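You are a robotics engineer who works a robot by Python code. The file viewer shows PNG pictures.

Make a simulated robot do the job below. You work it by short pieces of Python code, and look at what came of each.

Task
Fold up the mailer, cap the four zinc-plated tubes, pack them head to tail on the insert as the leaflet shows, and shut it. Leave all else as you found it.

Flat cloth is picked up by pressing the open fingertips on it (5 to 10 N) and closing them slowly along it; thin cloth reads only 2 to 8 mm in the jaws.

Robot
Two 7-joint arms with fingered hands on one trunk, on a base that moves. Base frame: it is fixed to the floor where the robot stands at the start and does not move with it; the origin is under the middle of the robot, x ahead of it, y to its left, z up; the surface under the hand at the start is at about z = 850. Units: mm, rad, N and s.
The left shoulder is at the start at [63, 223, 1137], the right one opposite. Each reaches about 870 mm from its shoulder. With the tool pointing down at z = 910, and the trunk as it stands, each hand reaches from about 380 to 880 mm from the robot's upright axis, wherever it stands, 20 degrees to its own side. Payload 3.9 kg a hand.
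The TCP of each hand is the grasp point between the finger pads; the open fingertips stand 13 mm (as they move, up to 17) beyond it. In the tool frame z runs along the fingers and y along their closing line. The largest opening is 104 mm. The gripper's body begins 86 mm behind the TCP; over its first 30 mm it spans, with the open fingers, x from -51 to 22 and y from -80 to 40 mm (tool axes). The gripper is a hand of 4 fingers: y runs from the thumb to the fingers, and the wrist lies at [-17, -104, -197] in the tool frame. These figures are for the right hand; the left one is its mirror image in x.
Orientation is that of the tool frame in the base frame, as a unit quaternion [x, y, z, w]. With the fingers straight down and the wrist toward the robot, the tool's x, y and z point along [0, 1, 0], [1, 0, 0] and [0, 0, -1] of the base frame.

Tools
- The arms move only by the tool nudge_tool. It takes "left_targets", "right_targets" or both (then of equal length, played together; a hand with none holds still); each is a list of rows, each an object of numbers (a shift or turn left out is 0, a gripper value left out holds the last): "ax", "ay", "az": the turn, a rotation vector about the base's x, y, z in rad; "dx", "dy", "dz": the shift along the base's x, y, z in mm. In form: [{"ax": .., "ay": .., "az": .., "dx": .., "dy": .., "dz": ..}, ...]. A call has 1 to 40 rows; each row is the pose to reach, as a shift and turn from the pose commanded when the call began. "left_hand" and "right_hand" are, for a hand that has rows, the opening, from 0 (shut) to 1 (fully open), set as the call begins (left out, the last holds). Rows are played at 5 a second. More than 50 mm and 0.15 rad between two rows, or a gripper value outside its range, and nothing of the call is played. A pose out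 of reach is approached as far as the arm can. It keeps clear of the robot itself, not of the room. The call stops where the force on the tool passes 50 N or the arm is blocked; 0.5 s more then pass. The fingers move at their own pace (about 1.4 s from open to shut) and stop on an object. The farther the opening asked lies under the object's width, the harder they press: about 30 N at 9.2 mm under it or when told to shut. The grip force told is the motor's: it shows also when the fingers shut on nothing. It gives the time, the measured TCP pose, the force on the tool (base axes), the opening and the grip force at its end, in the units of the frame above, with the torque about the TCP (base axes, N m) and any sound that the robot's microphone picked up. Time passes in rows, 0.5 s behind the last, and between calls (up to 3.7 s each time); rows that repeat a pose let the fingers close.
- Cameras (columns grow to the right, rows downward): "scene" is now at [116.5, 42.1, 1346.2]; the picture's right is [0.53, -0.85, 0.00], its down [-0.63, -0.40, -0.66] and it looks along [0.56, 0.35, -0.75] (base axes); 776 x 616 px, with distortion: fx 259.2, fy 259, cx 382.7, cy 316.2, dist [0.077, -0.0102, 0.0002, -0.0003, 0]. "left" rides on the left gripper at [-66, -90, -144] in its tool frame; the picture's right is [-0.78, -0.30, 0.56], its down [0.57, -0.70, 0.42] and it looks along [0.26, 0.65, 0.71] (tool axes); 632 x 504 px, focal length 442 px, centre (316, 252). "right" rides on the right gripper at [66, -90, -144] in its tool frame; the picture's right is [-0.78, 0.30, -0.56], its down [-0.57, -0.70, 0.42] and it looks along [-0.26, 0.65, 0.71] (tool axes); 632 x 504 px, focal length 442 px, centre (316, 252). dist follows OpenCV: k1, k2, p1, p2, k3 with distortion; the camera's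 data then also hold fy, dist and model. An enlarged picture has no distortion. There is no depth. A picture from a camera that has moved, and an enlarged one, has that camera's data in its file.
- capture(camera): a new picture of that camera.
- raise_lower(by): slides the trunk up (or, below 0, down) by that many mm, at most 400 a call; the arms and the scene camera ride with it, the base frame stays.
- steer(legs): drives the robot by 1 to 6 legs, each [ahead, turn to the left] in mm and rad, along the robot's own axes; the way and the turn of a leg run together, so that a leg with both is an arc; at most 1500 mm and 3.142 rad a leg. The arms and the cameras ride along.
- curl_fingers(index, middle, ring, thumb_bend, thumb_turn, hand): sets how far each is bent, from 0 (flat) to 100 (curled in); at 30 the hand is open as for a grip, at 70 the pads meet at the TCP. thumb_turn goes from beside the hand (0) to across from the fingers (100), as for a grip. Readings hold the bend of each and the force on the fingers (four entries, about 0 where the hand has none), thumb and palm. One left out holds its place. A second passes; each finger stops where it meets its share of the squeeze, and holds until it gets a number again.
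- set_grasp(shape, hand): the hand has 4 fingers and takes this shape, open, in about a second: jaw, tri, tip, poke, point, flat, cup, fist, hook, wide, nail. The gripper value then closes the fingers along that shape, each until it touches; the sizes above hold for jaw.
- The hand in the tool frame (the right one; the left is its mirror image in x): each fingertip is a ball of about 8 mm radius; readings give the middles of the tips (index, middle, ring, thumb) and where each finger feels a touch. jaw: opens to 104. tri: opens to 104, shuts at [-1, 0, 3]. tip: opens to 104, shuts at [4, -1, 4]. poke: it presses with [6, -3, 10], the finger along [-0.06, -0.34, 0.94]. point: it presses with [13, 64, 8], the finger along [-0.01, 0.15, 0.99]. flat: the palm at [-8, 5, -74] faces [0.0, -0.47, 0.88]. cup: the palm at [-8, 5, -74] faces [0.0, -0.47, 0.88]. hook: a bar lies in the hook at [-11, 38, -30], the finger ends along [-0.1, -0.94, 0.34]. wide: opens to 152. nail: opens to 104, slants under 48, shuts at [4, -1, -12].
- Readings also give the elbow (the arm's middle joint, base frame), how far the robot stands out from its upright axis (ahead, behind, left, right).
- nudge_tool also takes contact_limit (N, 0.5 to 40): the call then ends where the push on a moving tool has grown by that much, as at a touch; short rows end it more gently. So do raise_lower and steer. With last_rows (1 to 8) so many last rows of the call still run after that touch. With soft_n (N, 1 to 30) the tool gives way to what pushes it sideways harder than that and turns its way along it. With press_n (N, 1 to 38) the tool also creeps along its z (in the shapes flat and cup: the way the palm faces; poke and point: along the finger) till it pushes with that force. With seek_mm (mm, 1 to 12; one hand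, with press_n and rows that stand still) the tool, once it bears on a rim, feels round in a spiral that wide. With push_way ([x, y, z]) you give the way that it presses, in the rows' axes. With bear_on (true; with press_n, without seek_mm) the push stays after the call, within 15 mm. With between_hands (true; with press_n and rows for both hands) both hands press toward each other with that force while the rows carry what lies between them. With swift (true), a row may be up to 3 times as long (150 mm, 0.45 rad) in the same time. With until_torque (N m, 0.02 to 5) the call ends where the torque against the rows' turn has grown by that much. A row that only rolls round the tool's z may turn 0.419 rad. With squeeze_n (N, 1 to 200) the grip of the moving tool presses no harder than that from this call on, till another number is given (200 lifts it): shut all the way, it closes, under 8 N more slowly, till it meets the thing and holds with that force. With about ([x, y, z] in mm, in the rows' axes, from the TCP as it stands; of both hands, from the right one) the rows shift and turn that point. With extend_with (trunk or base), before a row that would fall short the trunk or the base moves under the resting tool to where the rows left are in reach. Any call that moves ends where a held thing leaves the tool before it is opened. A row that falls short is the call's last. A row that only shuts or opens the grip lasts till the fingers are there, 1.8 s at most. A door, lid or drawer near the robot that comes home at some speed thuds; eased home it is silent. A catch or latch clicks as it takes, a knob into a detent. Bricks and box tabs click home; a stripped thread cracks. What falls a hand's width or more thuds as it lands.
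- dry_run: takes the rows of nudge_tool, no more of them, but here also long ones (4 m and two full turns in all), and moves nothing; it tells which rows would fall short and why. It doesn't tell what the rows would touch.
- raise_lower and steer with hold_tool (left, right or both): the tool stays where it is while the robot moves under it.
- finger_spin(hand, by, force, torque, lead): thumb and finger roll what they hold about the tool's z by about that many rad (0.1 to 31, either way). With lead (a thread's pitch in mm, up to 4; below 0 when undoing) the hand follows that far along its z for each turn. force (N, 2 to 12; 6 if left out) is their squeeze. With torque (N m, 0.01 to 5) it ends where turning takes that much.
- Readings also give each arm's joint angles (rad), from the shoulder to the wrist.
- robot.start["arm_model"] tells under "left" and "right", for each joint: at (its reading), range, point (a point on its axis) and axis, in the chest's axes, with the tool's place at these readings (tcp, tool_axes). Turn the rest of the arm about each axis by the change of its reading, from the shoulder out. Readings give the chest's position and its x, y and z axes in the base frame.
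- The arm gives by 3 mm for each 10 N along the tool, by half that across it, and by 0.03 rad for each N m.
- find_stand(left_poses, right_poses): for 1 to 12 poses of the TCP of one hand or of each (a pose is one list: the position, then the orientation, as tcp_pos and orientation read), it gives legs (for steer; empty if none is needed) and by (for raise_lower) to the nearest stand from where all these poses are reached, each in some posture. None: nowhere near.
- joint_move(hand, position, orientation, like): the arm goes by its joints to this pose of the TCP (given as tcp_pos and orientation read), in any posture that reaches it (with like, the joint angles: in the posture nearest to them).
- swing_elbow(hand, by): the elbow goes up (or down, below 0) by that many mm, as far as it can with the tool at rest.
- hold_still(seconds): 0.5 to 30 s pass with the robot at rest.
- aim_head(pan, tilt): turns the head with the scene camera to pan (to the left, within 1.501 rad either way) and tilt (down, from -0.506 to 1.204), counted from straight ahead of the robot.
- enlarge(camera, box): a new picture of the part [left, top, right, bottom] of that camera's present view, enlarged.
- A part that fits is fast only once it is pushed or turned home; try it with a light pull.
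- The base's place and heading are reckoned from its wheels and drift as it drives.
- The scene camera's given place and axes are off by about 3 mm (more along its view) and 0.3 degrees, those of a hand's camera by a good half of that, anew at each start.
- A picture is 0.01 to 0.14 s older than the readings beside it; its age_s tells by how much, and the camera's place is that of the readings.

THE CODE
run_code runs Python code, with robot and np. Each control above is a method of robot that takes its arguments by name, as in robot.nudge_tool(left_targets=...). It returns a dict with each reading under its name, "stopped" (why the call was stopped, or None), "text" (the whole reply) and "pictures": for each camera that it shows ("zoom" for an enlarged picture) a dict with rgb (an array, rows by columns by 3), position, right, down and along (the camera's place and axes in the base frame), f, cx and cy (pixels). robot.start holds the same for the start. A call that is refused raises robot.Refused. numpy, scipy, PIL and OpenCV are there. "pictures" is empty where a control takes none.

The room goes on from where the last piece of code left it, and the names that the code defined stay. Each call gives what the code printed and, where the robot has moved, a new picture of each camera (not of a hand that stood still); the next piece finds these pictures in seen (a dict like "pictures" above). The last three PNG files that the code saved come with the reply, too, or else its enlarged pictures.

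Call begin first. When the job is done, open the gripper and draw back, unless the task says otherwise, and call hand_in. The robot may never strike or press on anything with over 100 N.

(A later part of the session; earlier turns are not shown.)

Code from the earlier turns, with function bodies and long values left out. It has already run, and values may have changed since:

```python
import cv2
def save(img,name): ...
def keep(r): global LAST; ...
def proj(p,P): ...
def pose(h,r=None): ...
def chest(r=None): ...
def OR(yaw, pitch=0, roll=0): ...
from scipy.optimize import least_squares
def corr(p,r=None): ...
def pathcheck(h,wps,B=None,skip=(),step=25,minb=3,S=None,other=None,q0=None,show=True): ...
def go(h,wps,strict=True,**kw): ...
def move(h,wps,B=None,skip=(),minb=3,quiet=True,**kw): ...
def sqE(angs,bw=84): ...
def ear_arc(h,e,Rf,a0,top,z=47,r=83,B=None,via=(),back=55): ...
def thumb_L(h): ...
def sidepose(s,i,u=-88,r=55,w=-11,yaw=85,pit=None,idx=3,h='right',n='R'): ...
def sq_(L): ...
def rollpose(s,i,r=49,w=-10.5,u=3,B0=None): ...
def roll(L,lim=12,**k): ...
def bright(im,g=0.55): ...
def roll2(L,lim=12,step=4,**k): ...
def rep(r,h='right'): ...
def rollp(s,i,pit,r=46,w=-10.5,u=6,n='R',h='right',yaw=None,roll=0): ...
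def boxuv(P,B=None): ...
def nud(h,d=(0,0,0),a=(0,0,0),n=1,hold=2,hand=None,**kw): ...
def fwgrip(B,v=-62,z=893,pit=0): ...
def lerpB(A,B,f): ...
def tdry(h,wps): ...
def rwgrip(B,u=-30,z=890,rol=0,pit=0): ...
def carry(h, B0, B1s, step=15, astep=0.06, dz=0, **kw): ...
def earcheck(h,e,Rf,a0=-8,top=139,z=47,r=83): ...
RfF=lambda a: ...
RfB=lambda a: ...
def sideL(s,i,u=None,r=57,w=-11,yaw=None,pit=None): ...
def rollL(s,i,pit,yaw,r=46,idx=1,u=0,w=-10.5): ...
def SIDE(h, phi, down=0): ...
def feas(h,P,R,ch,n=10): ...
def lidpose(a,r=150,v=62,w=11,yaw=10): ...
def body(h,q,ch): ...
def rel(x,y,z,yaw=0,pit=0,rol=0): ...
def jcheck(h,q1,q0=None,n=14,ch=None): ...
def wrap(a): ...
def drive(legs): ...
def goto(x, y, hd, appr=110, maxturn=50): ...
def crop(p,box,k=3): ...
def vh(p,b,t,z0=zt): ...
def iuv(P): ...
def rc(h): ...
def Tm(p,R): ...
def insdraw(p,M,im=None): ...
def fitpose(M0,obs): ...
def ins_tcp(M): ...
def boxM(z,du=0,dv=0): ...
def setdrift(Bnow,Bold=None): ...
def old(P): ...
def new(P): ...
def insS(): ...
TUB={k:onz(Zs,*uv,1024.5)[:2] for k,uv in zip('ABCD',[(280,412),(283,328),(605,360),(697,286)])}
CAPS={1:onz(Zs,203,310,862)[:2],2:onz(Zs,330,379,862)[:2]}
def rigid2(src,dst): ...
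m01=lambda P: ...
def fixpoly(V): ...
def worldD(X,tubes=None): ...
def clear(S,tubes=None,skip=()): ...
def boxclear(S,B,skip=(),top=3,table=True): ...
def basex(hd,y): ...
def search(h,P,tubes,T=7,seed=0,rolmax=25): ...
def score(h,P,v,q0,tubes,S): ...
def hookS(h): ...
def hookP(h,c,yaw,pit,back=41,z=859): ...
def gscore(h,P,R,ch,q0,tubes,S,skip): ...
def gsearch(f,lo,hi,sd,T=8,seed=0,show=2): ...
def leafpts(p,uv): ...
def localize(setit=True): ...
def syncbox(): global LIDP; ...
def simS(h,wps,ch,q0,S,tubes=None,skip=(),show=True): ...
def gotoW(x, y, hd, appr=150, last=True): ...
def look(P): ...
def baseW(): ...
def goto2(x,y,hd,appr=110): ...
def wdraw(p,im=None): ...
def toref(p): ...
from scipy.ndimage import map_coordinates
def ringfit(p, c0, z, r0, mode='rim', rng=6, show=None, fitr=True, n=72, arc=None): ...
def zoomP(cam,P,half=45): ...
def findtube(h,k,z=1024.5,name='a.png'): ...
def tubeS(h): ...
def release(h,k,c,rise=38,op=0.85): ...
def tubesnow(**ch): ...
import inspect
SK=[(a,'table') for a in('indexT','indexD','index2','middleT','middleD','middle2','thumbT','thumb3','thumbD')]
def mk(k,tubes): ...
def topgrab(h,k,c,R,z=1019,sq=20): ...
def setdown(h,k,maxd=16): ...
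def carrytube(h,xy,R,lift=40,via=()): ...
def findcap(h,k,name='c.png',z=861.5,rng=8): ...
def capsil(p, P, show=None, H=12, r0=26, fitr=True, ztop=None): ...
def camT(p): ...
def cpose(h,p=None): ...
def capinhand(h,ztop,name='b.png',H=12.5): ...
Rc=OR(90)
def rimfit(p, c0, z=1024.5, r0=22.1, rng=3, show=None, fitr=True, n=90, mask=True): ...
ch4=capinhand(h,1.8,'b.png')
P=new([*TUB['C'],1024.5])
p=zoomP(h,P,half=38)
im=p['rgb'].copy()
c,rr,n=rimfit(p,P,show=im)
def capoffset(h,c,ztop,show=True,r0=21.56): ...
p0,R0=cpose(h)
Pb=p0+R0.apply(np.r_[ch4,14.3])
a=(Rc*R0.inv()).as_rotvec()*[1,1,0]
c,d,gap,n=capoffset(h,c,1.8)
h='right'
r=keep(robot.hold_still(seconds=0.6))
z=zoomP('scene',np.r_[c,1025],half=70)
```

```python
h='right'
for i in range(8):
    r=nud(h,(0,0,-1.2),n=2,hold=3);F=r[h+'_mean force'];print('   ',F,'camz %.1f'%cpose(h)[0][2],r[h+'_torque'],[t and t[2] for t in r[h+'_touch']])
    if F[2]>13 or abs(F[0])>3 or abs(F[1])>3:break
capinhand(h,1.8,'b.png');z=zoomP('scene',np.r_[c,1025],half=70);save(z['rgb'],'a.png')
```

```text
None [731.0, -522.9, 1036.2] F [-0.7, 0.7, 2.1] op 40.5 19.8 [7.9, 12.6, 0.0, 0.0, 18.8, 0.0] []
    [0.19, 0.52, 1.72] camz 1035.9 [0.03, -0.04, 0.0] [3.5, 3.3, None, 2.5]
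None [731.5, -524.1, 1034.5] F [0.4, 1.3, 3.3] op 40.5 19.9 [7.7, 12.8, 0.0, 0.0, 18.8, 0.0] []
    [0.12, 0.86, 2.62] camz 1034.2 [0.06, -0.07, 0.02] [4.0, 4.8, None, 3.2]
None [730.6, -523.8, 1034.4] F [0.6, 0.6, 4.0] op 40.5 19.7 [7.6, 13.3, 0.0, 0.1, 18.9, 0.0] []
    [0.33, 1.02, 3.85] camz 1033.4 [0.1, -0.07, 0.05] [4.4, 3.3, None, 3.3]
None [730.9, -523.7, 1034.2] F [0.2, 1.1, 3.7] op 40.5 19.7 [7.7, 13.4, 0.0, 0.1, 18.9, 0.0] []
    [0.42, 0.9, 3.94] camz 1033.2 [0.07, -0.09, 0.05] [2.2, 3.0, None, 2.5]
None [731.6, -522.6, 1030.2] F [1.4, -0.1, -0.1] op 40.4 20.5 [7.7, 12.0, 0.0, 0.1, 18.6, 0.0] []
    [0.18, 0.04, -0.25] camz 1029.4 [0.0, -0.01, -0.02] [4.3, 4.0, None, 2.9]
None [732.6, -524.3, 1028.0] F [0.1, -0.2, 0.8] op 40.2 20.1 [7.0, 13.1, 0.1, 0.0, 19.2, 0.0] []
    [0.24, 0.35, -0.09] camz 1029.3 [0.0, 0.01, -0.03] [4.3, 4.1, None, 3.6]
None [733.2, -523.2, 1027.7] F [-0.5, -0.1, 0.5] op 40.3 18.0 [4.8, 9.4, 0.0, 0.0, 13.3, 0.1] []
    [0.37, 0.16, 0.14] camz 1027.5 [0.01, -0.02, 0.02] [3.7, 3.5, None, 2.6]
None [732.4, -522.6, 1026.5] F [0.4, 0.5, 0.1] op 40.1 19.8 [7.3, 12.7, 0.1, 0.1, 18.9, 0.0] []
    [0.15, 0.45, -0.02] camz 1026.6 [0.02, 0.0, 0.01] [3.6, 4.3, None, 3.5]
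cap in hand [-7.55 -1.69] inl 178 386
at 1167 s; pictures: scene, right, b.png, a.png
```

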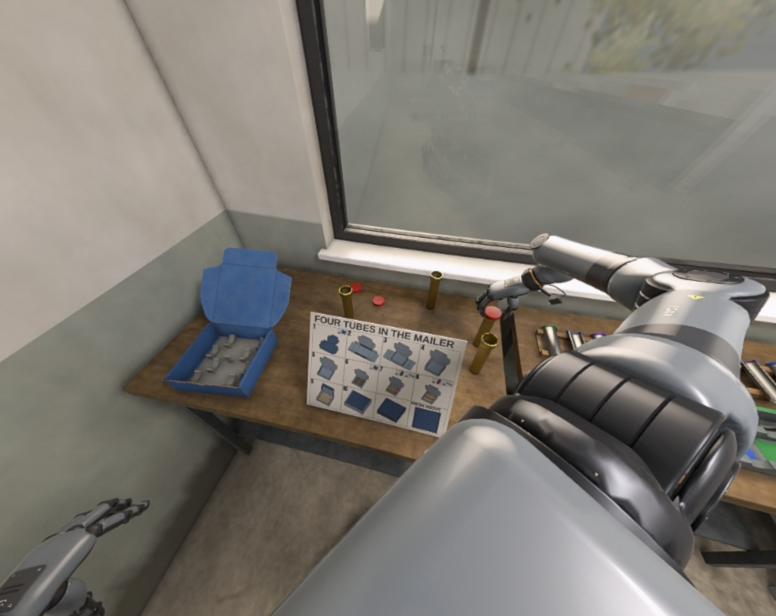

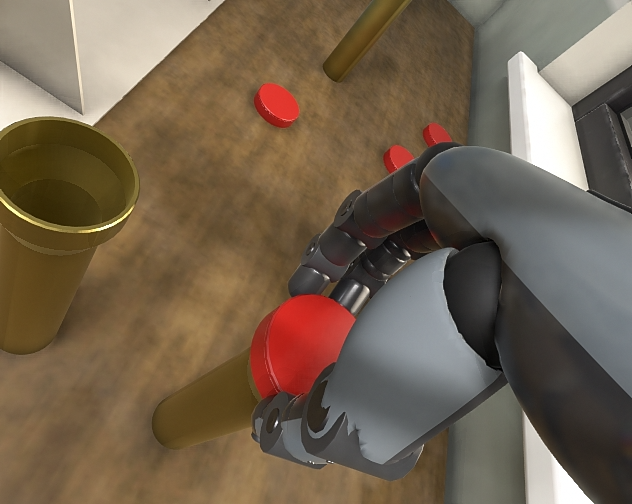

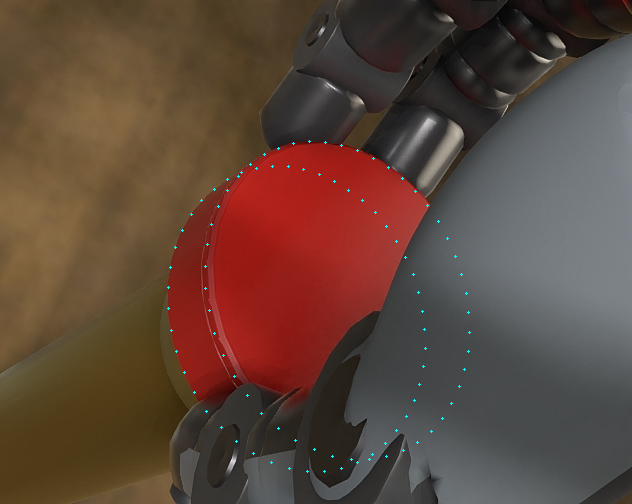

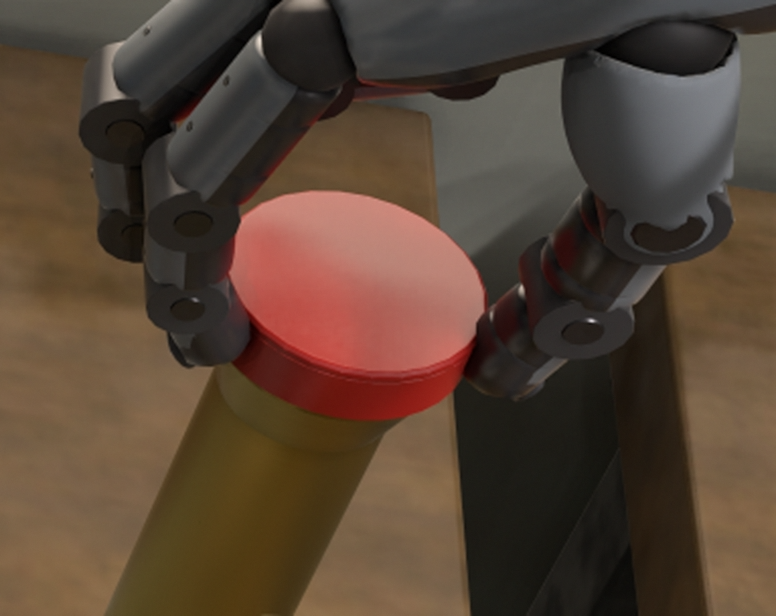

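```python
h='right'
for i in range(10):
    r=nud(h,(0,0,-1.2),n=2,hold=3);F=r[h+'_mean force'];print('   ',F,'camz %.1f'%cpose(h)[0][2],r[h+'_torque'],[t and t[2] for t in r[h+'_touch']])
    if F[2]>15 or abs(F[0])>3 or abs(F[1])>3:break
capinhand(h,1.8,'b.png');z=zoomP('scene',np.r_[c,1025],half=70);save(z['rgb'],'a.png')
```

```text
None [732.8, -523.5, 1025.7] F [0.4, 0.7, 1.0] op 40.1 19.9 [7.3, 12.9, 0.0, 0.0, 18.9, 0.1] []
    [0.29, 0.32, 1.22] camz 1026.4 [0.02, 0.0, 0.01] [4.0, 4.0, None, 2.7]
None [732.7, -524.0, 1025.5] F [0.7, 1.9, 2.3] op 40.1 20.3 [7.4, 13.3, 0.1, 0.0, 18.9, 0.0] []
    [0.2, 0.54, 2.64] camz 1026.1 [0.04, -0.01, 0.01] [3.7, 4.3, None, 3.1]
None [731.5, -523.5, 1025.4] F [0.0, 0.6, 4.1] op 40.1 19.9 [8.0, 12.8, 0.0, 0.1, 19.0, 0.0] [('heard', 'snap')]
   EXTRA [('heard', 'snap')]
    [0.3, 1.21, 4.05] camz 1025.3 [0.13, 0.0, -0.04] [4.0, 3.2, None, 3.5]
None [732.6, -523.3, 1024.4] F [0.4, 0.7, 5.6] op 40.0 19.6 [8.1, 13.2, 0.1, 0.1, 19.4, 0.0] []
    [0.51, 0.98, 5.65] camz 1025.2 [0.11, -0.01, 0.01] [3.6, 3.6, None, 3.3]
None [732.9, -523.2, 1024.0] F [0.2, 0.1, 7.6] op 41.1 19.9 [7.6, 13.5, 0.0, 0.0, 19.2, 0.1] []
    [0.56, 0.87, 7.41] camz 1024.9 [0.09, 0.0, 0.02] [3.3, 3.0, None, 3.1]
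None [732.2, -523.2, 1024.1] F [0.8, 1.2, 9.6] op 40.1 20.0 [7.7, 12.6, 0.0, 0.0, 18.3, 0.0] []
    [0.77, 1.12, 9.02] camz 1024.3 [0.07, -0.03, -0.01] [3.5, 2.8, None, 3.2]
None [732.6, -522.3, 1023.9] F [1.3, 0.2, 10.4] op 40.0 19.9 [7.1, 13.5, 0.1, 0.1, 19.4, 0.0] []
    [1.05, 0.4, 11.06] camz 1024.0 [0.12, -0.02, 0.0] [3.3, 2.6, None, 4.0]
None [732.6, -522.4, 1023.7] F [0.3, 1.3, 13.0] op 40.0 20.0 [8.4, 13.4, 0.0, 0.1, 20.2, 0.1] []
    [1.03, 0.25, 12.38] camz 1022.9 [0.05, -0.03, -0.01] [4.9, 2.9, None, 3.1]
None [731.1, -520.6, 1024.7] F [1.4, -0.1, 13.3] op 40.4 20.2 [7.2, 14.0, 0.1, 0.2, 20.2, 0.0] []
    [0.74, -0.04, 14.15] camz 1022.7 [0.04, -0.04, 0.0] [4.7, 2.8, None, 2.4]
None [731.1, -520.2, 1024.5] F [0.5, -0.7, 15.6] op 39.8 19.7 [7.2, 13.5, 0.0, 0.0, 20.2, 0.1] []
    [0.75, -0.72, 15.97] camz 1023.2 [0.03, -0.03, -0.01] [4.3, 2.9, None, 3.3]
cap in hand [-8.32 -0.76] inl 148 383
at 1182 s; pictures: scene, b.png, a.png
```

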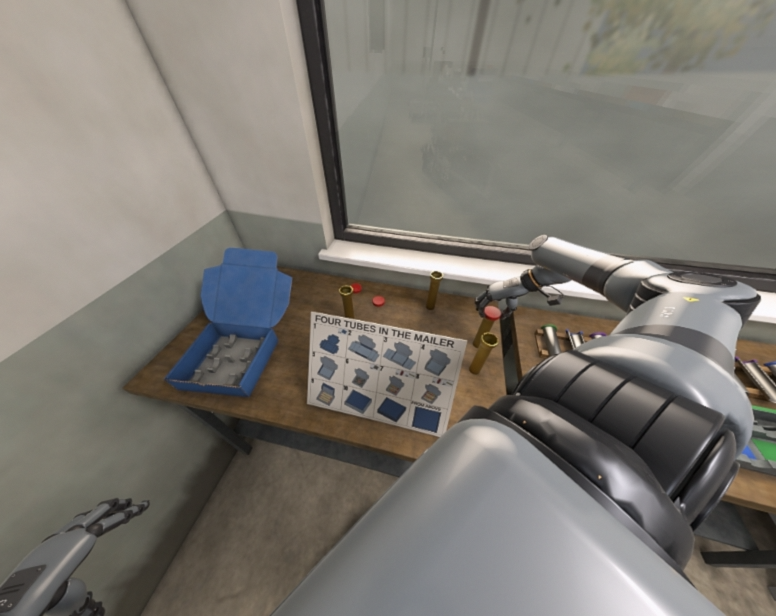

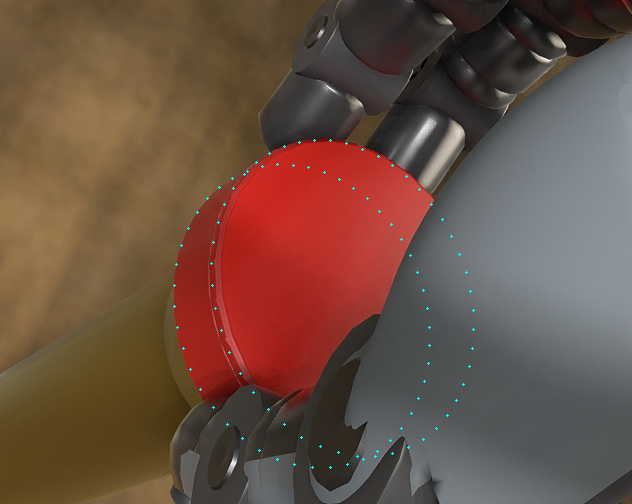

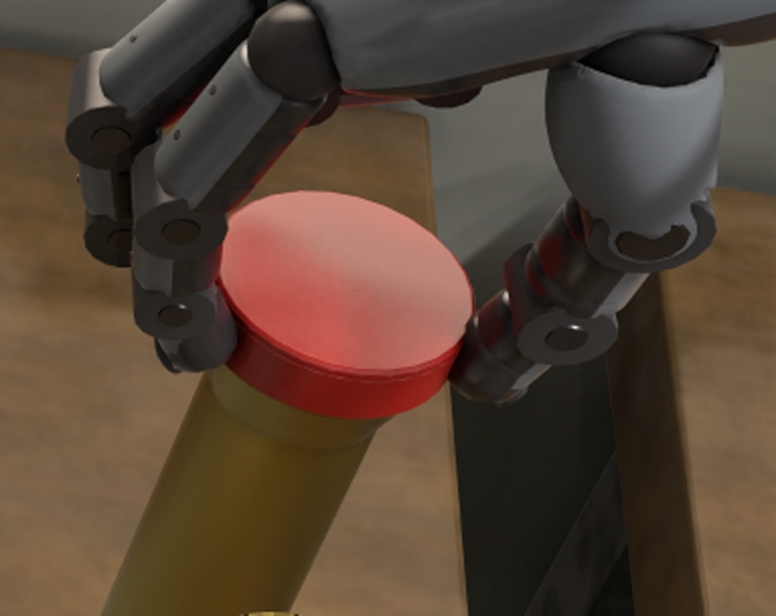

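```python
h='right'
r=nud(h,(0,0,11),n=6,hold=3);print(r[h+'_mean force'],cpose(h)[0])
r=nud(h,(0,0,10),n=4,hold=4);print(r[h+'_mean force'],cpose(h)[0])
z=zoomP('scene',np.r_[c,950],half=120);save(z['rgb'],'a.png');capinhand(h,0.8,'b.png')
```

```text
None [731.3, -524.3, 1026.0] F [0.6, 1.0, -0.7] op 40.9 19.6 [5.6, 10.3, 0.1, 0.1, 14.5, 0.0] []
[0.43, 0.56, -0.17] [ 731.38067656 -523.10523025 1024.56482929]
None [732.7, -524.0, 1033.7] F [0.1, 0.0, -3.3] op 40.0 20.6 [7.3, 12.5, 0.0, 0.0, 18.7, 0.0] []
[-0.1, -0.12, -3.0] [ 733.04607682 -524.15674065 1034.46366373]
cap in hand [8.11 3.41] inl 33 404
at 1187 s; pictures: scene, right, a.png, b.png
```

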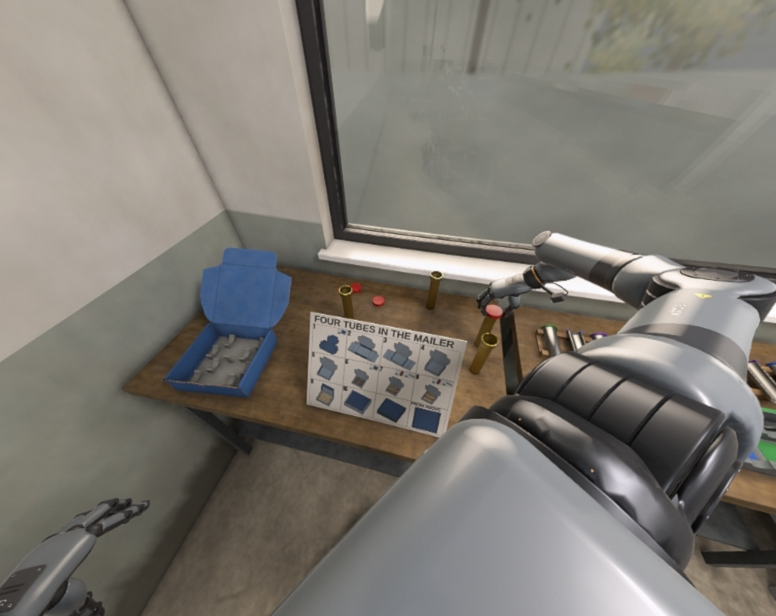

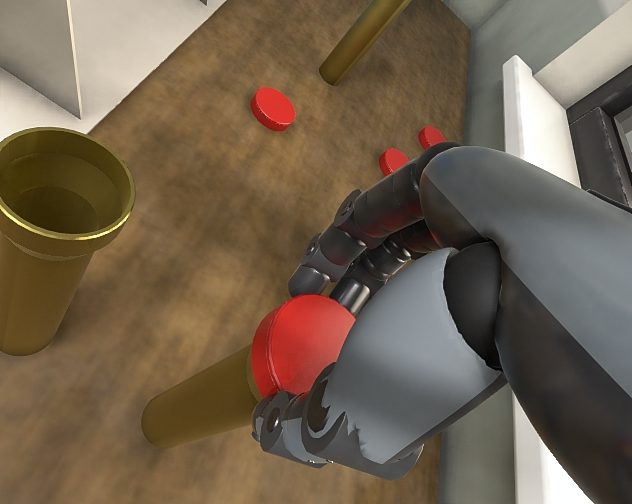

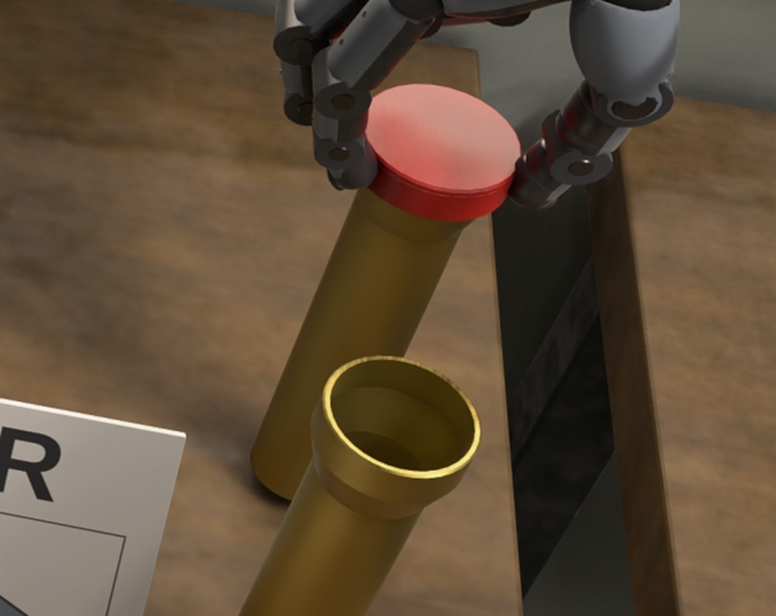

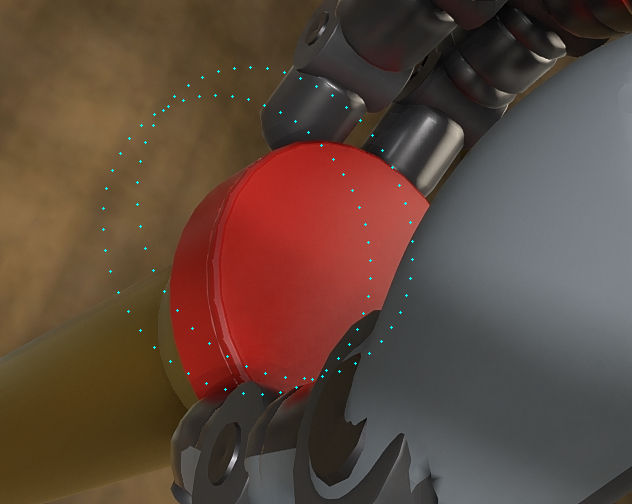

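```python
h='right'
src=inspect.getsource(capinhand).replace('np.arange(-5,5,.25)','np.arange(-11,11,.3)');exec(src)
r=go(h,[(pose(h)[0]-[0,0,16],None)],step=2,hold=1,quiet=True,contact_limit=2.5);rep(r,h);assert r['stopped']
r=keep(robot.hold_still(seconds=0.6));print(r[h+'_mean force'])
if r[h+'_mean force'][2]<-1.6:r=nud(h,(0,0,-1.2),hold=3);print(r[h+'_mean force'])
r=nud(h,hand=0.85,hold=7)
r=go(h,[(pose(h)[0]+[0,0,38],None)],step=10,hold=2,quiet=True,contact_limit=3);rep(r,h);rc(h)
def findcapped(h,k,name='c.png',z=1026):
    P=new(np.r_[TUB[k],z]);zz=zoomP(h,P);im=zz['rgb'].copy();c,r,n=capsil(zz,P,show=im,H=12.5);save(im,name);print('capped',k,c.round(1),'r %.2f inl %d'%(r,n),'moved',(c-P[:2]).round(1))
    if n>50 and abs(r-26.2)<.8:TUB[k]=old(np.r_[c,0])[:2]
    else:raise Exception('fit')
    return c
findcapped(h,'C');CAPPED={'C'};CAPS.pop(4)
```

```text
stopped in row 8 (right hand): the force on the tool changed by as much as was asked; the commanded pose now lies on the row's line, as far along as the tool got [731.9, -524.0, 1024.6] F [-0.6, -0.2, 0.4] op 40.4 16.0 [5.7, 10.9, 0.0, 0.0, 15.5, 0.0] []
[-0.47, -0.17, 0.27]
None [732.2, -523.9, 1024.1] F [0.4, 0.1, 0.2] op 88.9 0.0 [0.1, 0.1, 0.0, 0.0, 0.1, 0.0] []
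None [730.7, -523.9, 1062.8] F [0.7, 0.6, -0.5] op 88.9 0.1 [0.0, 0.0, 0.1, 0.1, 0.0, 0.0] []
   clear right (93, 'palm-tubeC') elb [ 432. -666. 1409.] q [-0.49  1.49  0.1   1.14  2.39 -1.08 -1.5 ]
capped C [ 732.6 -528.3] r 26.04 inl 67 moved [-4.8 -2.2]
at 1194 s; pictures: scene, right, c.png
```

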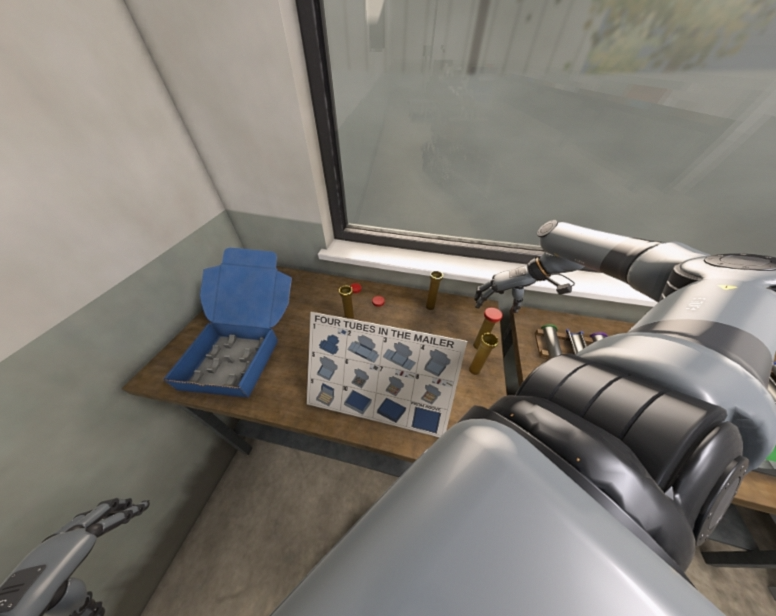

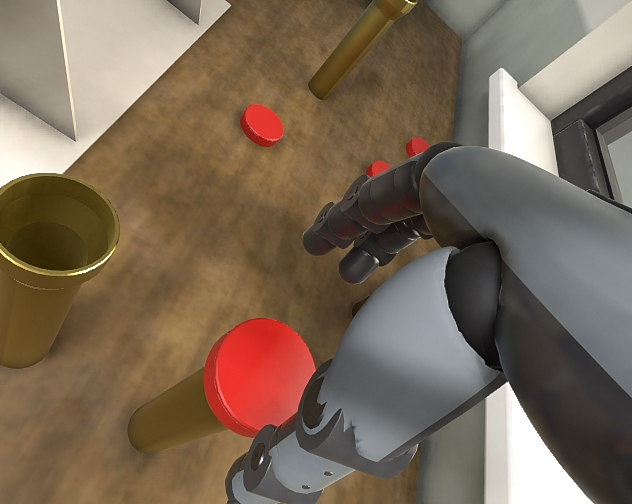

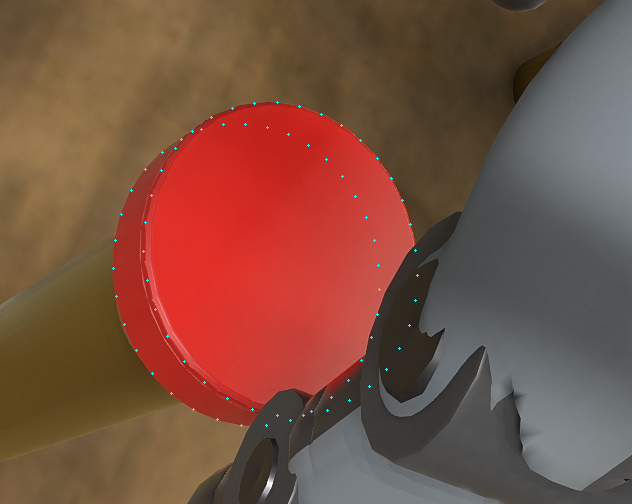

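```python
h='right'
P3=new(np.r_[CAPS[3],862]);R3=OR(108,0,0);p0,R0=pose(h)
move(h,[(p0+[0,0,10],None),(np.r_[P3[:2],1075],R3)],step=25,hand=0.72);rc(h)
r=keep(robot.raise_lower(by=-35));rc(h);print(chest()[0])
move(h,[(np.r_[P3[:2],975],R3)],step=20);rc(h)
c=pathcheck(h,[(P3,R3)],skip=[(a,'TABLE') for a,b in SK]);print(c['q'].round(2))
cc,rr,n=findcap(h,3,'b.png')
```

```text
right box (35, 'thumbT-tubeC') other (582, 'upper/fore') room (104, 'palm-tubeC') marg (0.45, 5) e0
   clear right (132, 'cam-leaf') elb [ 486. -534. 1348.] q [ 0.42  1.24 -0.48  1.39  1.82 -1.05 -0.97]
   clear right (111, 'cam-leaf') elb [ 488. -538. 1314.] q [ 0.42  1.24 -0.48  1.39  1.83 -1.04 -0.97]
[ -14.6 -414.3 1392.5]
right box (69, 'middleP-tubeB') other (567, 'upper/fore') room (88, 'fore-leaf') marg (0.98, 6) e0
   clear right (85, 'fore-leaf') elb [ 479. -513. 1280.] q [ 0.43  1.1  -0.52  1.24  1.78 -1.   -1.08]
right box (18, 'fore-LEAF') other (518, 'upper/fore') room (18, 'fore-leaf') marg (0.7, 4) e0
[ 0.55  0.81 -0.56  0.73  1.77 -0.98 -1.42]
cap 3 [ 668.5 -185.7] r 26.21 inl 100 moved [ 2.1 -2.2]
at 1200 s; pictures: scene, right, left, b.png
```

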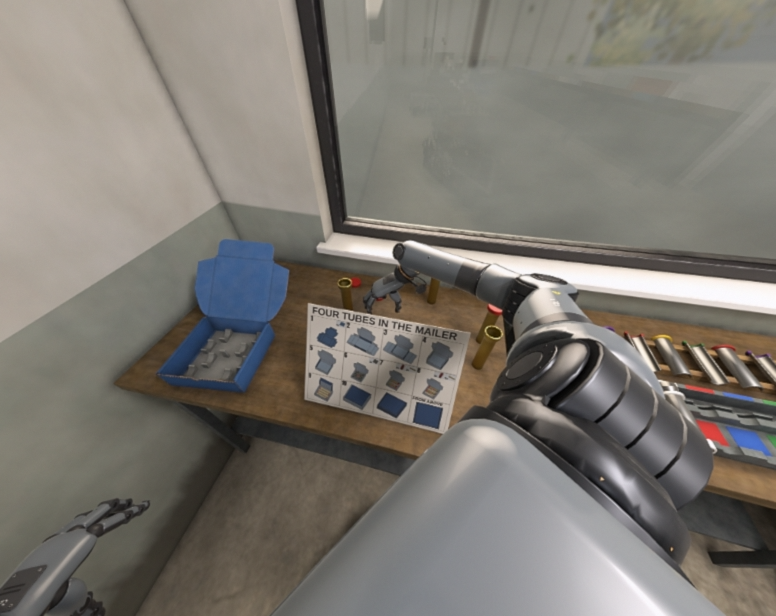

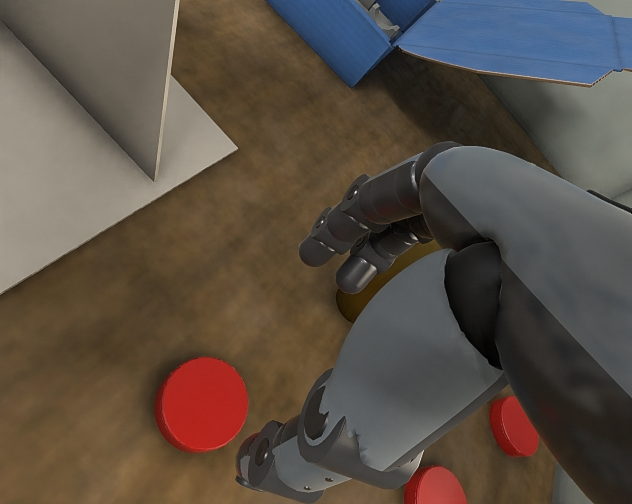

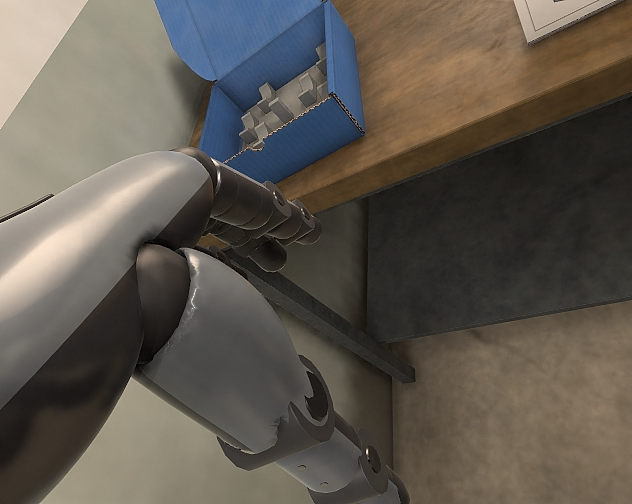

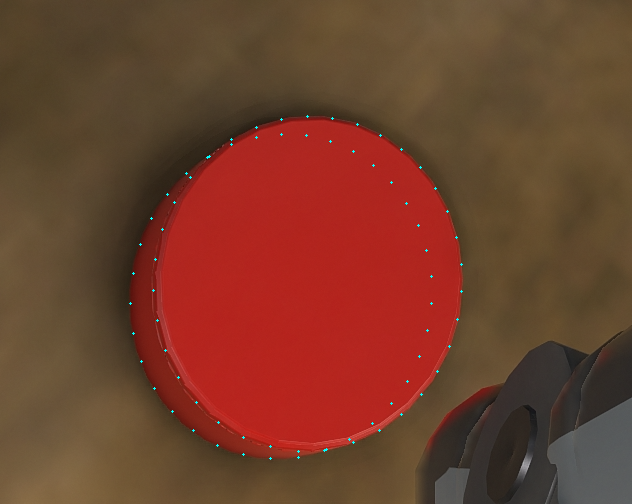

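```python
h='right'
def capgrab(h,k,R,sq=12,minc=15,xoff=0.5):
    c=new(np.r_[CAPS[k],0])[:2];m=1 if h=='right' else -1
    z=pose(h)[0][2]
    for zz in [v for v in (950,920,892) if v<z-8]:
        r=go(h,[(np.r_[c,zz],R)],step=15,quiet=True,contact_limit=4);assert not r['stopped'];assert rc(h)>minc
    keep(robot.hold_still(seconds=.5))
    cc,rr,n=findcap(h,k,'c.png');assert n>50;pc,_=cpose(h);cc=cc-(R.apply([xoff*m,-1,0]))[:2]
    r=go(h,[(np.r_[cc,868],R)],step=8,hold=1,quiet=True,contact_limit=3);rep(r,h);assert not r['stopped'];assert rc(h)>minc-5
    r=go(h,[(np.r_[cc,856],R)],step=1.5,hold=1,quiet=True,contact_limit=2);rep(r,h);rc(h);assert r['stopped'];zt=(cpose(h)[0][2]+r[h+'_tcp_pos'][2])/2;assert zt<866
    r=nud(h,(0,0,1.2),hold=2)
    r=nud(h,hand=0.0,squeeze_n=sq,hold=9);print(r.get(h+'_touch'));assert 36<r[h+'_opening']<50
    zt=(cpose(h)[0][2]+r[h+'_tcp_pos'][2])/2-862;print('ztop',zt)
    r=go(h,[(pose(h)[0]+[0,0,24],None)],step=6,hold=3,quiet=True);rep(r,h);rc(h)
    capinhand(h,zt);CAPS.pop(k);return zt
CAPS[3]=old(np.r_[cc,0])[:2]
r=keep(robot.swing_elbow(hand=h,by=22));rc(h)
zt=capgrab(h,3,R3)
```

```text
clear right (92, 'cam-leaf') elb [ 486. -512. 1300.] q [ 0.5   1.18 -0.69  1.24  1.92 -0.93 -1.11]
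   clear right (86, 'fore-leaf') elb [ 479. -500. 1288.] q [ 0.51  1.11 -0.69  1.15  1.91 -0.94 -1.18]
   clear right (67, 'fore-leaf') elb [ 476. -482. 1273.] q [ 0.52  1.05 -0.72  1.04  1.94 -0.92 -1.26]
   clear right (49, 'fore-leaf') elb [ 471. -470. 1260.] q [ 0.55  0.96 -0.71  0.92  1.92 -0.93 -1.32]
cap 3 [ 668.9 -183.9] r 26.32 inl 80 moved [0.3 1.7]
None [666.9, -182.6, 868.5] F [-0.7, -0.1, -0.7] op 75.0 0.0 [0.1, 0.0, 0.1, 0.1, 0.0, 0.1] []
   clear right (31, 'fore-leaf') elb [ 463. -439. 1245.] q [ 0.59  0.86 -0.7   0.74  1.91 -0.95 -1.43]
stopped in row 6 (right hand): the force on the tool changed by as much as was asked; the commanded pose now lies on the row's line, as far along as the tool got [669.9, -182.1, 862.7] F [0.2, -0.5, 0.2] op 75.0 0.0 [0.0, 0.9, 0.0, 0.0, 0.0, 0.1] []
   clear right (28, 'fore-leaf') elb [ 460. -429. 1246.] q [ 0.61  0.83 -0.68  0.66  1.91 -0.96 -1.47]
None [669.6, -182.3, 865.0] F [0.1, -0.1, 0.9] op 75.0 0.2 [0.0, 0.1, 0.1, 0.0, 0.1, 0.0] []
None [669.7, -182.2, 865.0] F [-0.7, -0.4, -1.4] op 43.4 12.0 [5.6, 6.0, 0.0, 0.0, 11.4, 0.1] []
[[7.6, 24.1, 4.1], [-8.9, 23.8, 3.9], None, [-0.7, -26.0, 3.5]]
ztop 2.7476267629689346
None [667.7, -182.6, 888.2] F [-0.7, 0.2, -0.4] op 43.4 12.4 [5.5, 6.0, 0.0, 0.1, 11.5, 0.0] []
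   clear right (43, 'fore-leaf') elb [ 465. -460. 1255.] q [ 0.56  0.93 -0.69  0.87  1.9  -0.94 -1.34]
cap in hand [-0.17 -1.07] inl 203 426
at 1216 s; pictures: scene, right, c.png, b.png
```

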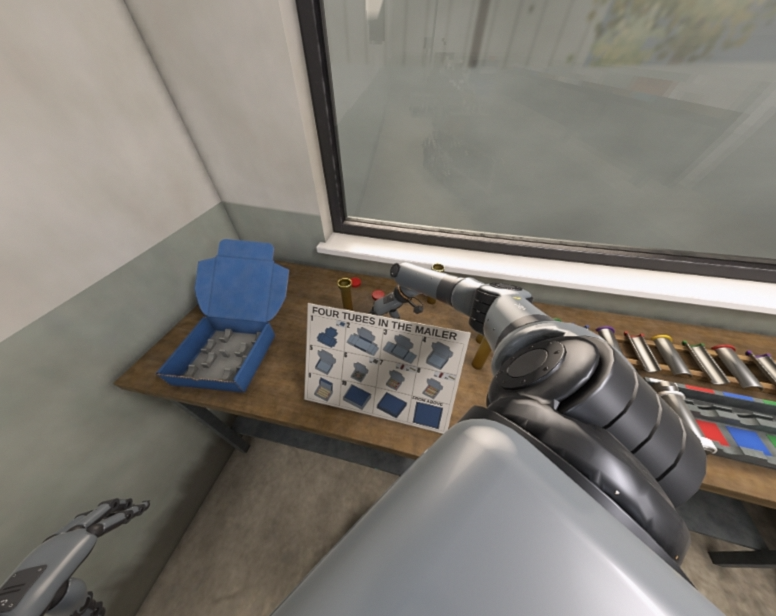

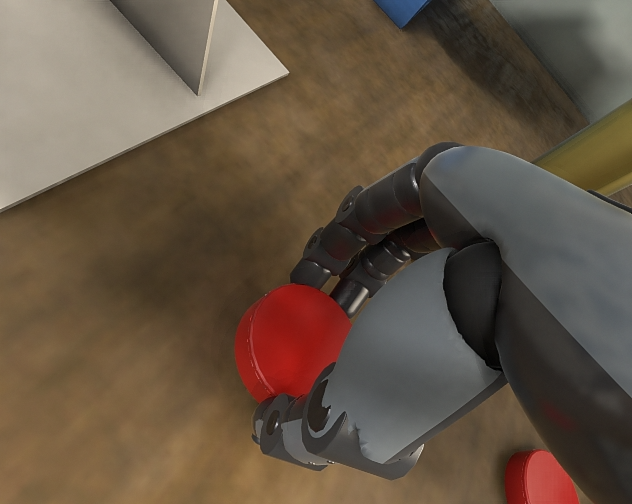

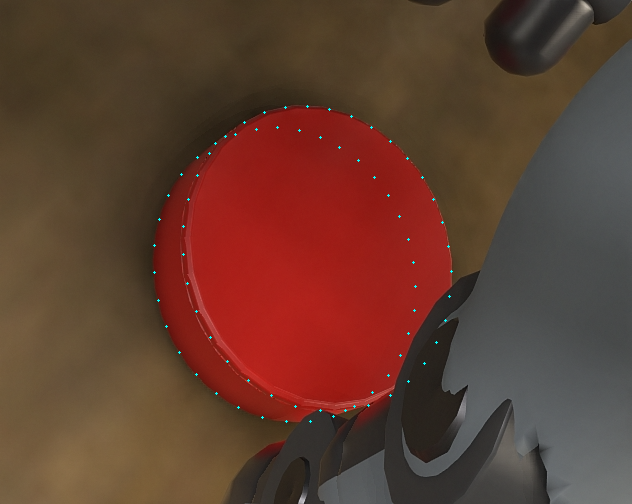

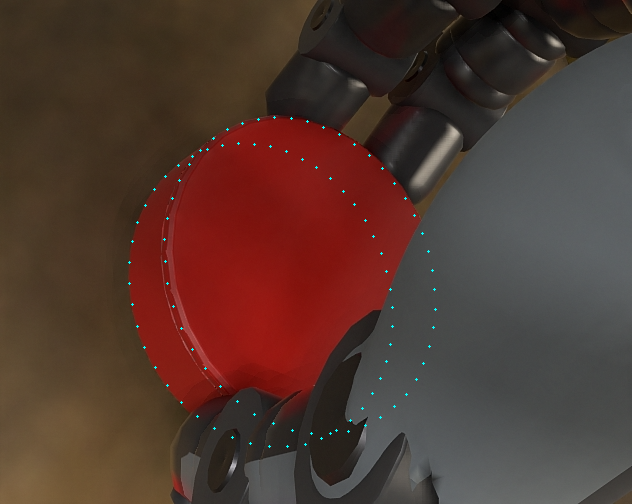

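```python
h='right';ZR=1022.8;RIN=21.77
def capoffset(h,c,ztop):
    ch=capinhand(h,ztop,'b.png');p=zoomP(h,np.r_[c,1028],half=40);p0,R0=cpose(h,p);im=p['rgb'].copy()
    cc,rr,n=rimfit(p,c,z=ZR,show=im,r0=RIN,fitr=False);save(im,'a.png')
    Pb=p0+R0.apply(np.r_[ch,ztop+12.5]);print('rim',cc.round(2),'n',n,'cap bottom',Pb.round(2),'offset',(cc-Pb[:2]).round(2),'tilt',np.degrees(R0.apply([0,0,1])[:2]).round(2));return cc,cc-Pb[:2],Pb[2]-ZR,n
def capalign(h,k,Rc,zt):
    m=1 if h=='right' else -1
    Pc=new([*TUB[k],1062]);off=Rc.apply([-32*m,30,0])*[1,1,0]
    move(h,[(Pc+off+[0,0,10],Rc)],step=20);rc(h)
    r=go(h,[(Pc+off+[0,0,-8],Rc)],step=10,hold=4,quiet=True,contact_limit=3);rep(r,h);assert not r['stopped']
    chh=capinhand(h,zt,'b.png');P=new([*TUB[k],ZR]);p=zoomP(h,P,half=38);im=p['rgb'].copy()
    c,rr,n=rimfit(p,P,z=ZR,r0=RIN,show=im,rng=5);print('rim',c.round(2),rr,n,(c-P[:2]).round(1));save(im,'c.png');assert n>45 and abs(rr-RIN)<.5
    p0,R0=cpose(h,p);Pb=p0+R0.apply(np.r_[chh,zt+12.5]);d=np.r_[c,ZR+14]-Pb;a=(Rc*R0.inv()).as_rotvec()*[1,1,0]
    r=nud(h,d,a*.6,n=5,hold=4,contact_limit=2);assert not r['stopped']
    return capoffset(h,c,zt)
r=go(h,[(pose(h)[0]+[0,0,90],None)],step=15,quiet=True);rc(h)
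r=go(h,[(np.r_[pose(h)[0][:2],1075],None)],step=20,quiet=True);rep(r,h);rc(h)
r=keep(robot.raise_lower(by=25))
c,d,gap,n=capalign(h,'A',OR(90),zt)
```

```text
clear right (95, 'cam-leaf') elb [ 487. -511. 1300.] q [ 0.51  1.18 -0.68  1.23  1.92 -0.94 -1.11]
None [669.6, -182.8, 1075.4] F [-0.1, 0.4, -0.1] op 43.4 12.2 [5.6, 6.0, 0.0, 0.0, 11.5, 0.0] []
   clear right (134, 'cam-leaf') elb [ 494. -535. 1346.] q [ 0.51  1.35 -0.6   1.42  1.95 -1.02 -0.96]
right box (35, 'thumbT-tubeA') other (600, 'upper/fore') room (105, 'palm-tubeA') marg (0.0, 5) e0
   clear right (104, 'palm-tubeA') elb [ 425. -648. 1511.] q [ 1.34  2.09 -2.13  1.57  2.88 -0.77 -1.7 ]
None [656.5, -490.2, 1054.7] F [-0.2, 1.1, -1.6] op 43.3 11.8 [5.9, 6.5, 0.0, 0.0, 11.8, 0.1] []
cap in hand [-0.32 -0.72] inl 174 448
rim [ 625.11 -519.11] 22.667281773508172 60 [0.7 1.1]
Traceback (most recent call last):
  File "code246", line 19, in <module>
    c,d,gap,n=capalign(h,'A',OR(90),zt)
              ~~~~~~~~^^^^^^^^^^^^^^^^^
  File "code246", line 12, in capalign
    c,rr,n=rimfit(p,P,z=ZR,r0=RIN,show=im,rng=5);print('rim',c.round(2),rr,n,(c-P[:2]).round(1));save(im,'c.png');assert n>45 and abs(rr-RIN)<.5
                                                                                                                         ^^^^^^^^^^^^^^^^^^^^^^^
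AssertionError
at 1226 s; pictures: scene, right, left, b.png, c.png
```

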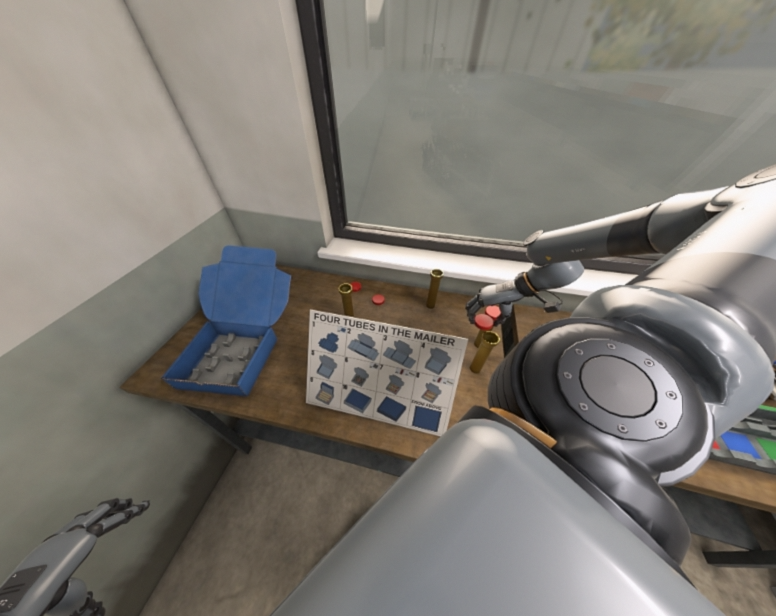

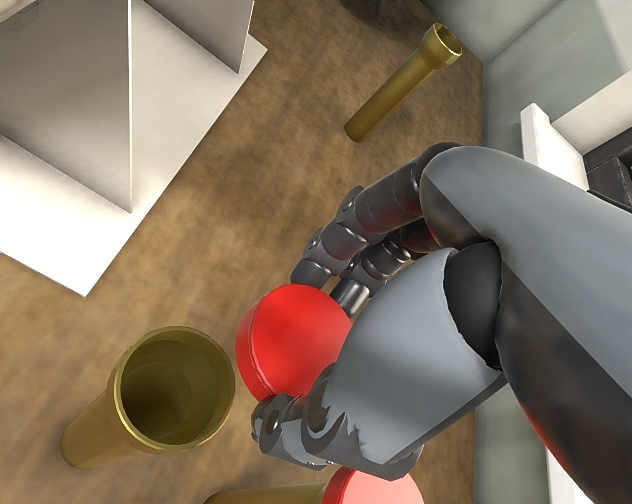

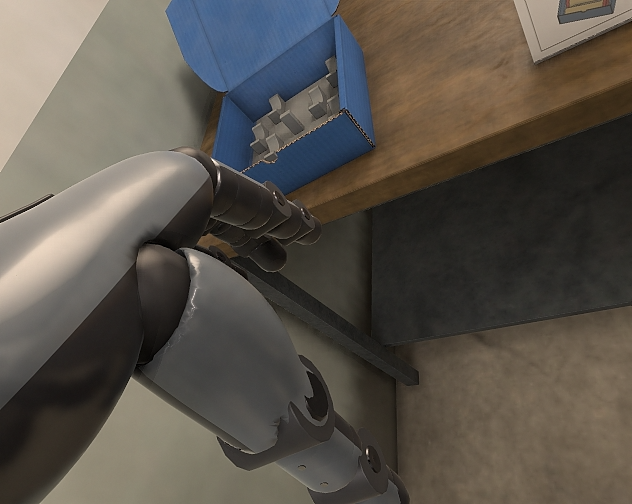

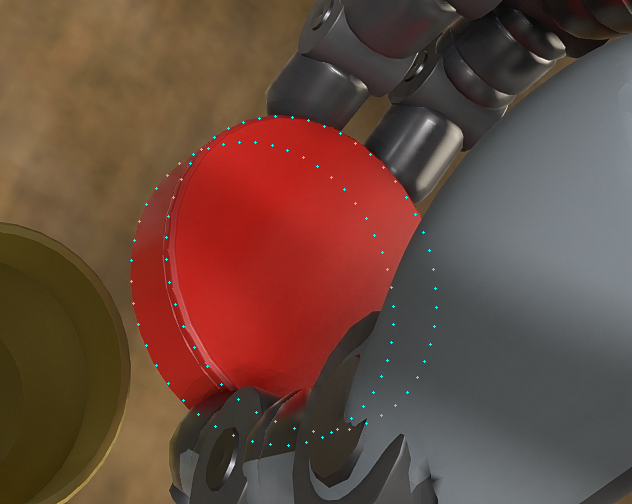

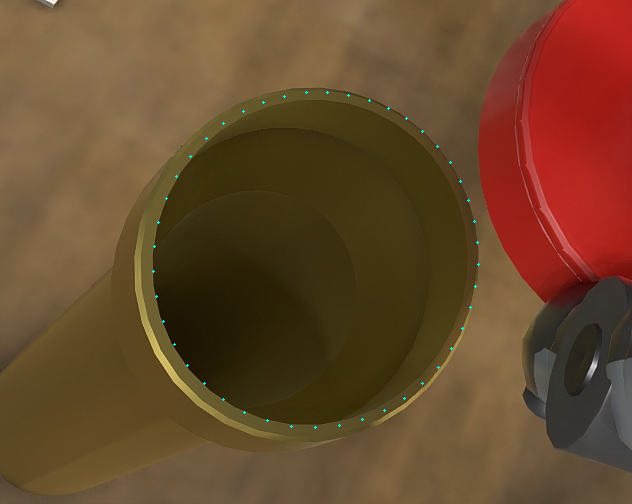

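```python
h='right'
r=keep(robot.swing_elbow(hand=h,by=-130));rep(r,h);rc(h)
def rimfit(p,c0,z=1022.8,r0=21.77,rng=3,show=None,fitr=False,n=90):
    im=cv2.GaussianBlur(p['rgb'].astype(float),(0,0),1.0);L=np.log(im[...,:2].mean(-1)+6)
    gold=(((im[...,1]-im[...,2])/(im[...,1]+12)>.3)&((im[...,0]-im[...,1])/(im[...,0]+12)<.33)).astype(float)
    a=np.linspace(0,2*np.pi,n,endpoint=False);dirs=np.c_[np.cos(a),np.sin(a)]
    def samp(I,XY):
        uv=proj(p,np.concatenate([XY,np.full(XY.shape[:-1]+(1,),z)],-1));return map_coordinates(I,[uv[...,1],uv[...,0]],order=1)
    g=np.arange(-rng,rng+.01,.25);C=np.array(c0[:2],float)+np.stack(np.meshgrid(g,g),-1).reshape(-1,1,2)
    A=C+dirs*(r0-.45);B=C+dirs*(r0+.45);sc=(np.clip(samp(L,B)-samp(L,A),-.1,.35)*(samp(gold,A)>.9)*(samp(gold,B)>.9)).sum(1);c=C[sc.argmax(),0];r=r0
    for w in(.9,.7):
        t=np.arange(-w,w+.01,.1);XY=c+dirs[:,None]*(r+t)[None,:,None]
        gr=np.gradient(samp(L,XY),axis=1)*(samp(gold,XY)>.9);k=gr.argmax(1);Q=XY[np.arange(n),k];ok=(k>0)&(k<len(t)-1)&(gr.max(1)>.012)
        s=least_squares(lambda x:np.linalg.norm(Q[ok]-x[:2],axis=1)-(x[2] if fitr else r0),[*c,r],loss='cauchy',f_scale=.2);c=s.x[:2];r=s.x[2] if fitr else r0
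    if show is not None:
        for P in np.c_[c+dirs*r,np.full(n,z)][::2]:cv2.circle(show,tuple(int(round(x)) for x in proj(p,P)),1,(0,255,255),-1)
    return c,r,(np.abs(s.fun)<.3).sum()
def capalign2(h,k,Rc,zt):
    chh=capinhand(h,zt,'b.png');P=new([*TUB[k],ZR]);p=zoomP(h,P,half=38);im=p['rgb'].copy()
    c,rr,n=rimfit(p,P,z=ZR,r0=RIN,show=im,rng=7,fitr=True);print('rim',c.round(2),rr,n,(c-P[:2]).round(1));save(im,'c.png');assert n>45 and abs(rr-RIN)<.5
    p0,R0=cpose(h,p);Pb=p0+R0.apply(np.r_[chh,zt+12.5]);d=np.r_[c,ZR+15]-Pb;a=(Rc*R0.inv()).as_rotvec()*[1,1,0]
    r=nud(h,d,a*.6,n=5,hold=4,contact_limit=2);assert not r['stopped']
    return capoffset(h,c,zt)
def capalign(h,k,Rc,zt):
    m=1 if h=='right' else -1
    Pc=new([*TUB[k],1062]);off=Rc.apply([-32*m,30,0])*[1,1,0]
    move(h,[(Pc+off+[0,0,10],Rc)],step=20);rc(h)
    r=go(h,[(Pc+off+[0,0,-8],Rc)],step=10,hold=4,quiet=True,contact_limit=3);rep(r,h);assert not r['stopped']
    return capalign2(h,k,Rc,zt)
keep(robot.hold_still(seconds=.5))
c,d,gap,n=capalign2(h,'A',OR(90),zt);rc(h)
```

```text
None [656.4, -490.3, 1054.7] F [0.8, -0.5, -1.1] op 43.3 11.8 [5.5, 6.7, 0.0, 0.0, 11.7, 0.0] []
   clear right (86, 'palm-tubeA') elb [ 433. -643. 1498.] q [ 1.68  2.06 -2.49  1.51  2.88 -0.77 -1.74]
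cap in hand [-0.88 -0.93] inl 180 444
rim [ 624.5  -519.97] 21.825666646984313 90 [0.1 0.2]
None [625.0, -518.2, 1054.6] F [0.3, -0.8, 0.2] op 43.3 12.3 [5.9, 6.2, 0.1, 0.0, 11.8, 0.1] []
cap in hand [ 0.   -0.87] inl 165 432
rim [ 623.17 -519.18] n 22 cap bottom [ 623.32 -518.85 1039.78] offset [-0.15 -0.33] tilt [ 0.06 -0.22]
   clear right (84, 'palm-tubeA') elb [ 400. -676. 1499.] q [ 1.58  2.22 -2.38  1.65  2.75 -0.76 -1.7 ]
at 1230 s; pictures: scene, right, c.png, b.png, a.png
```

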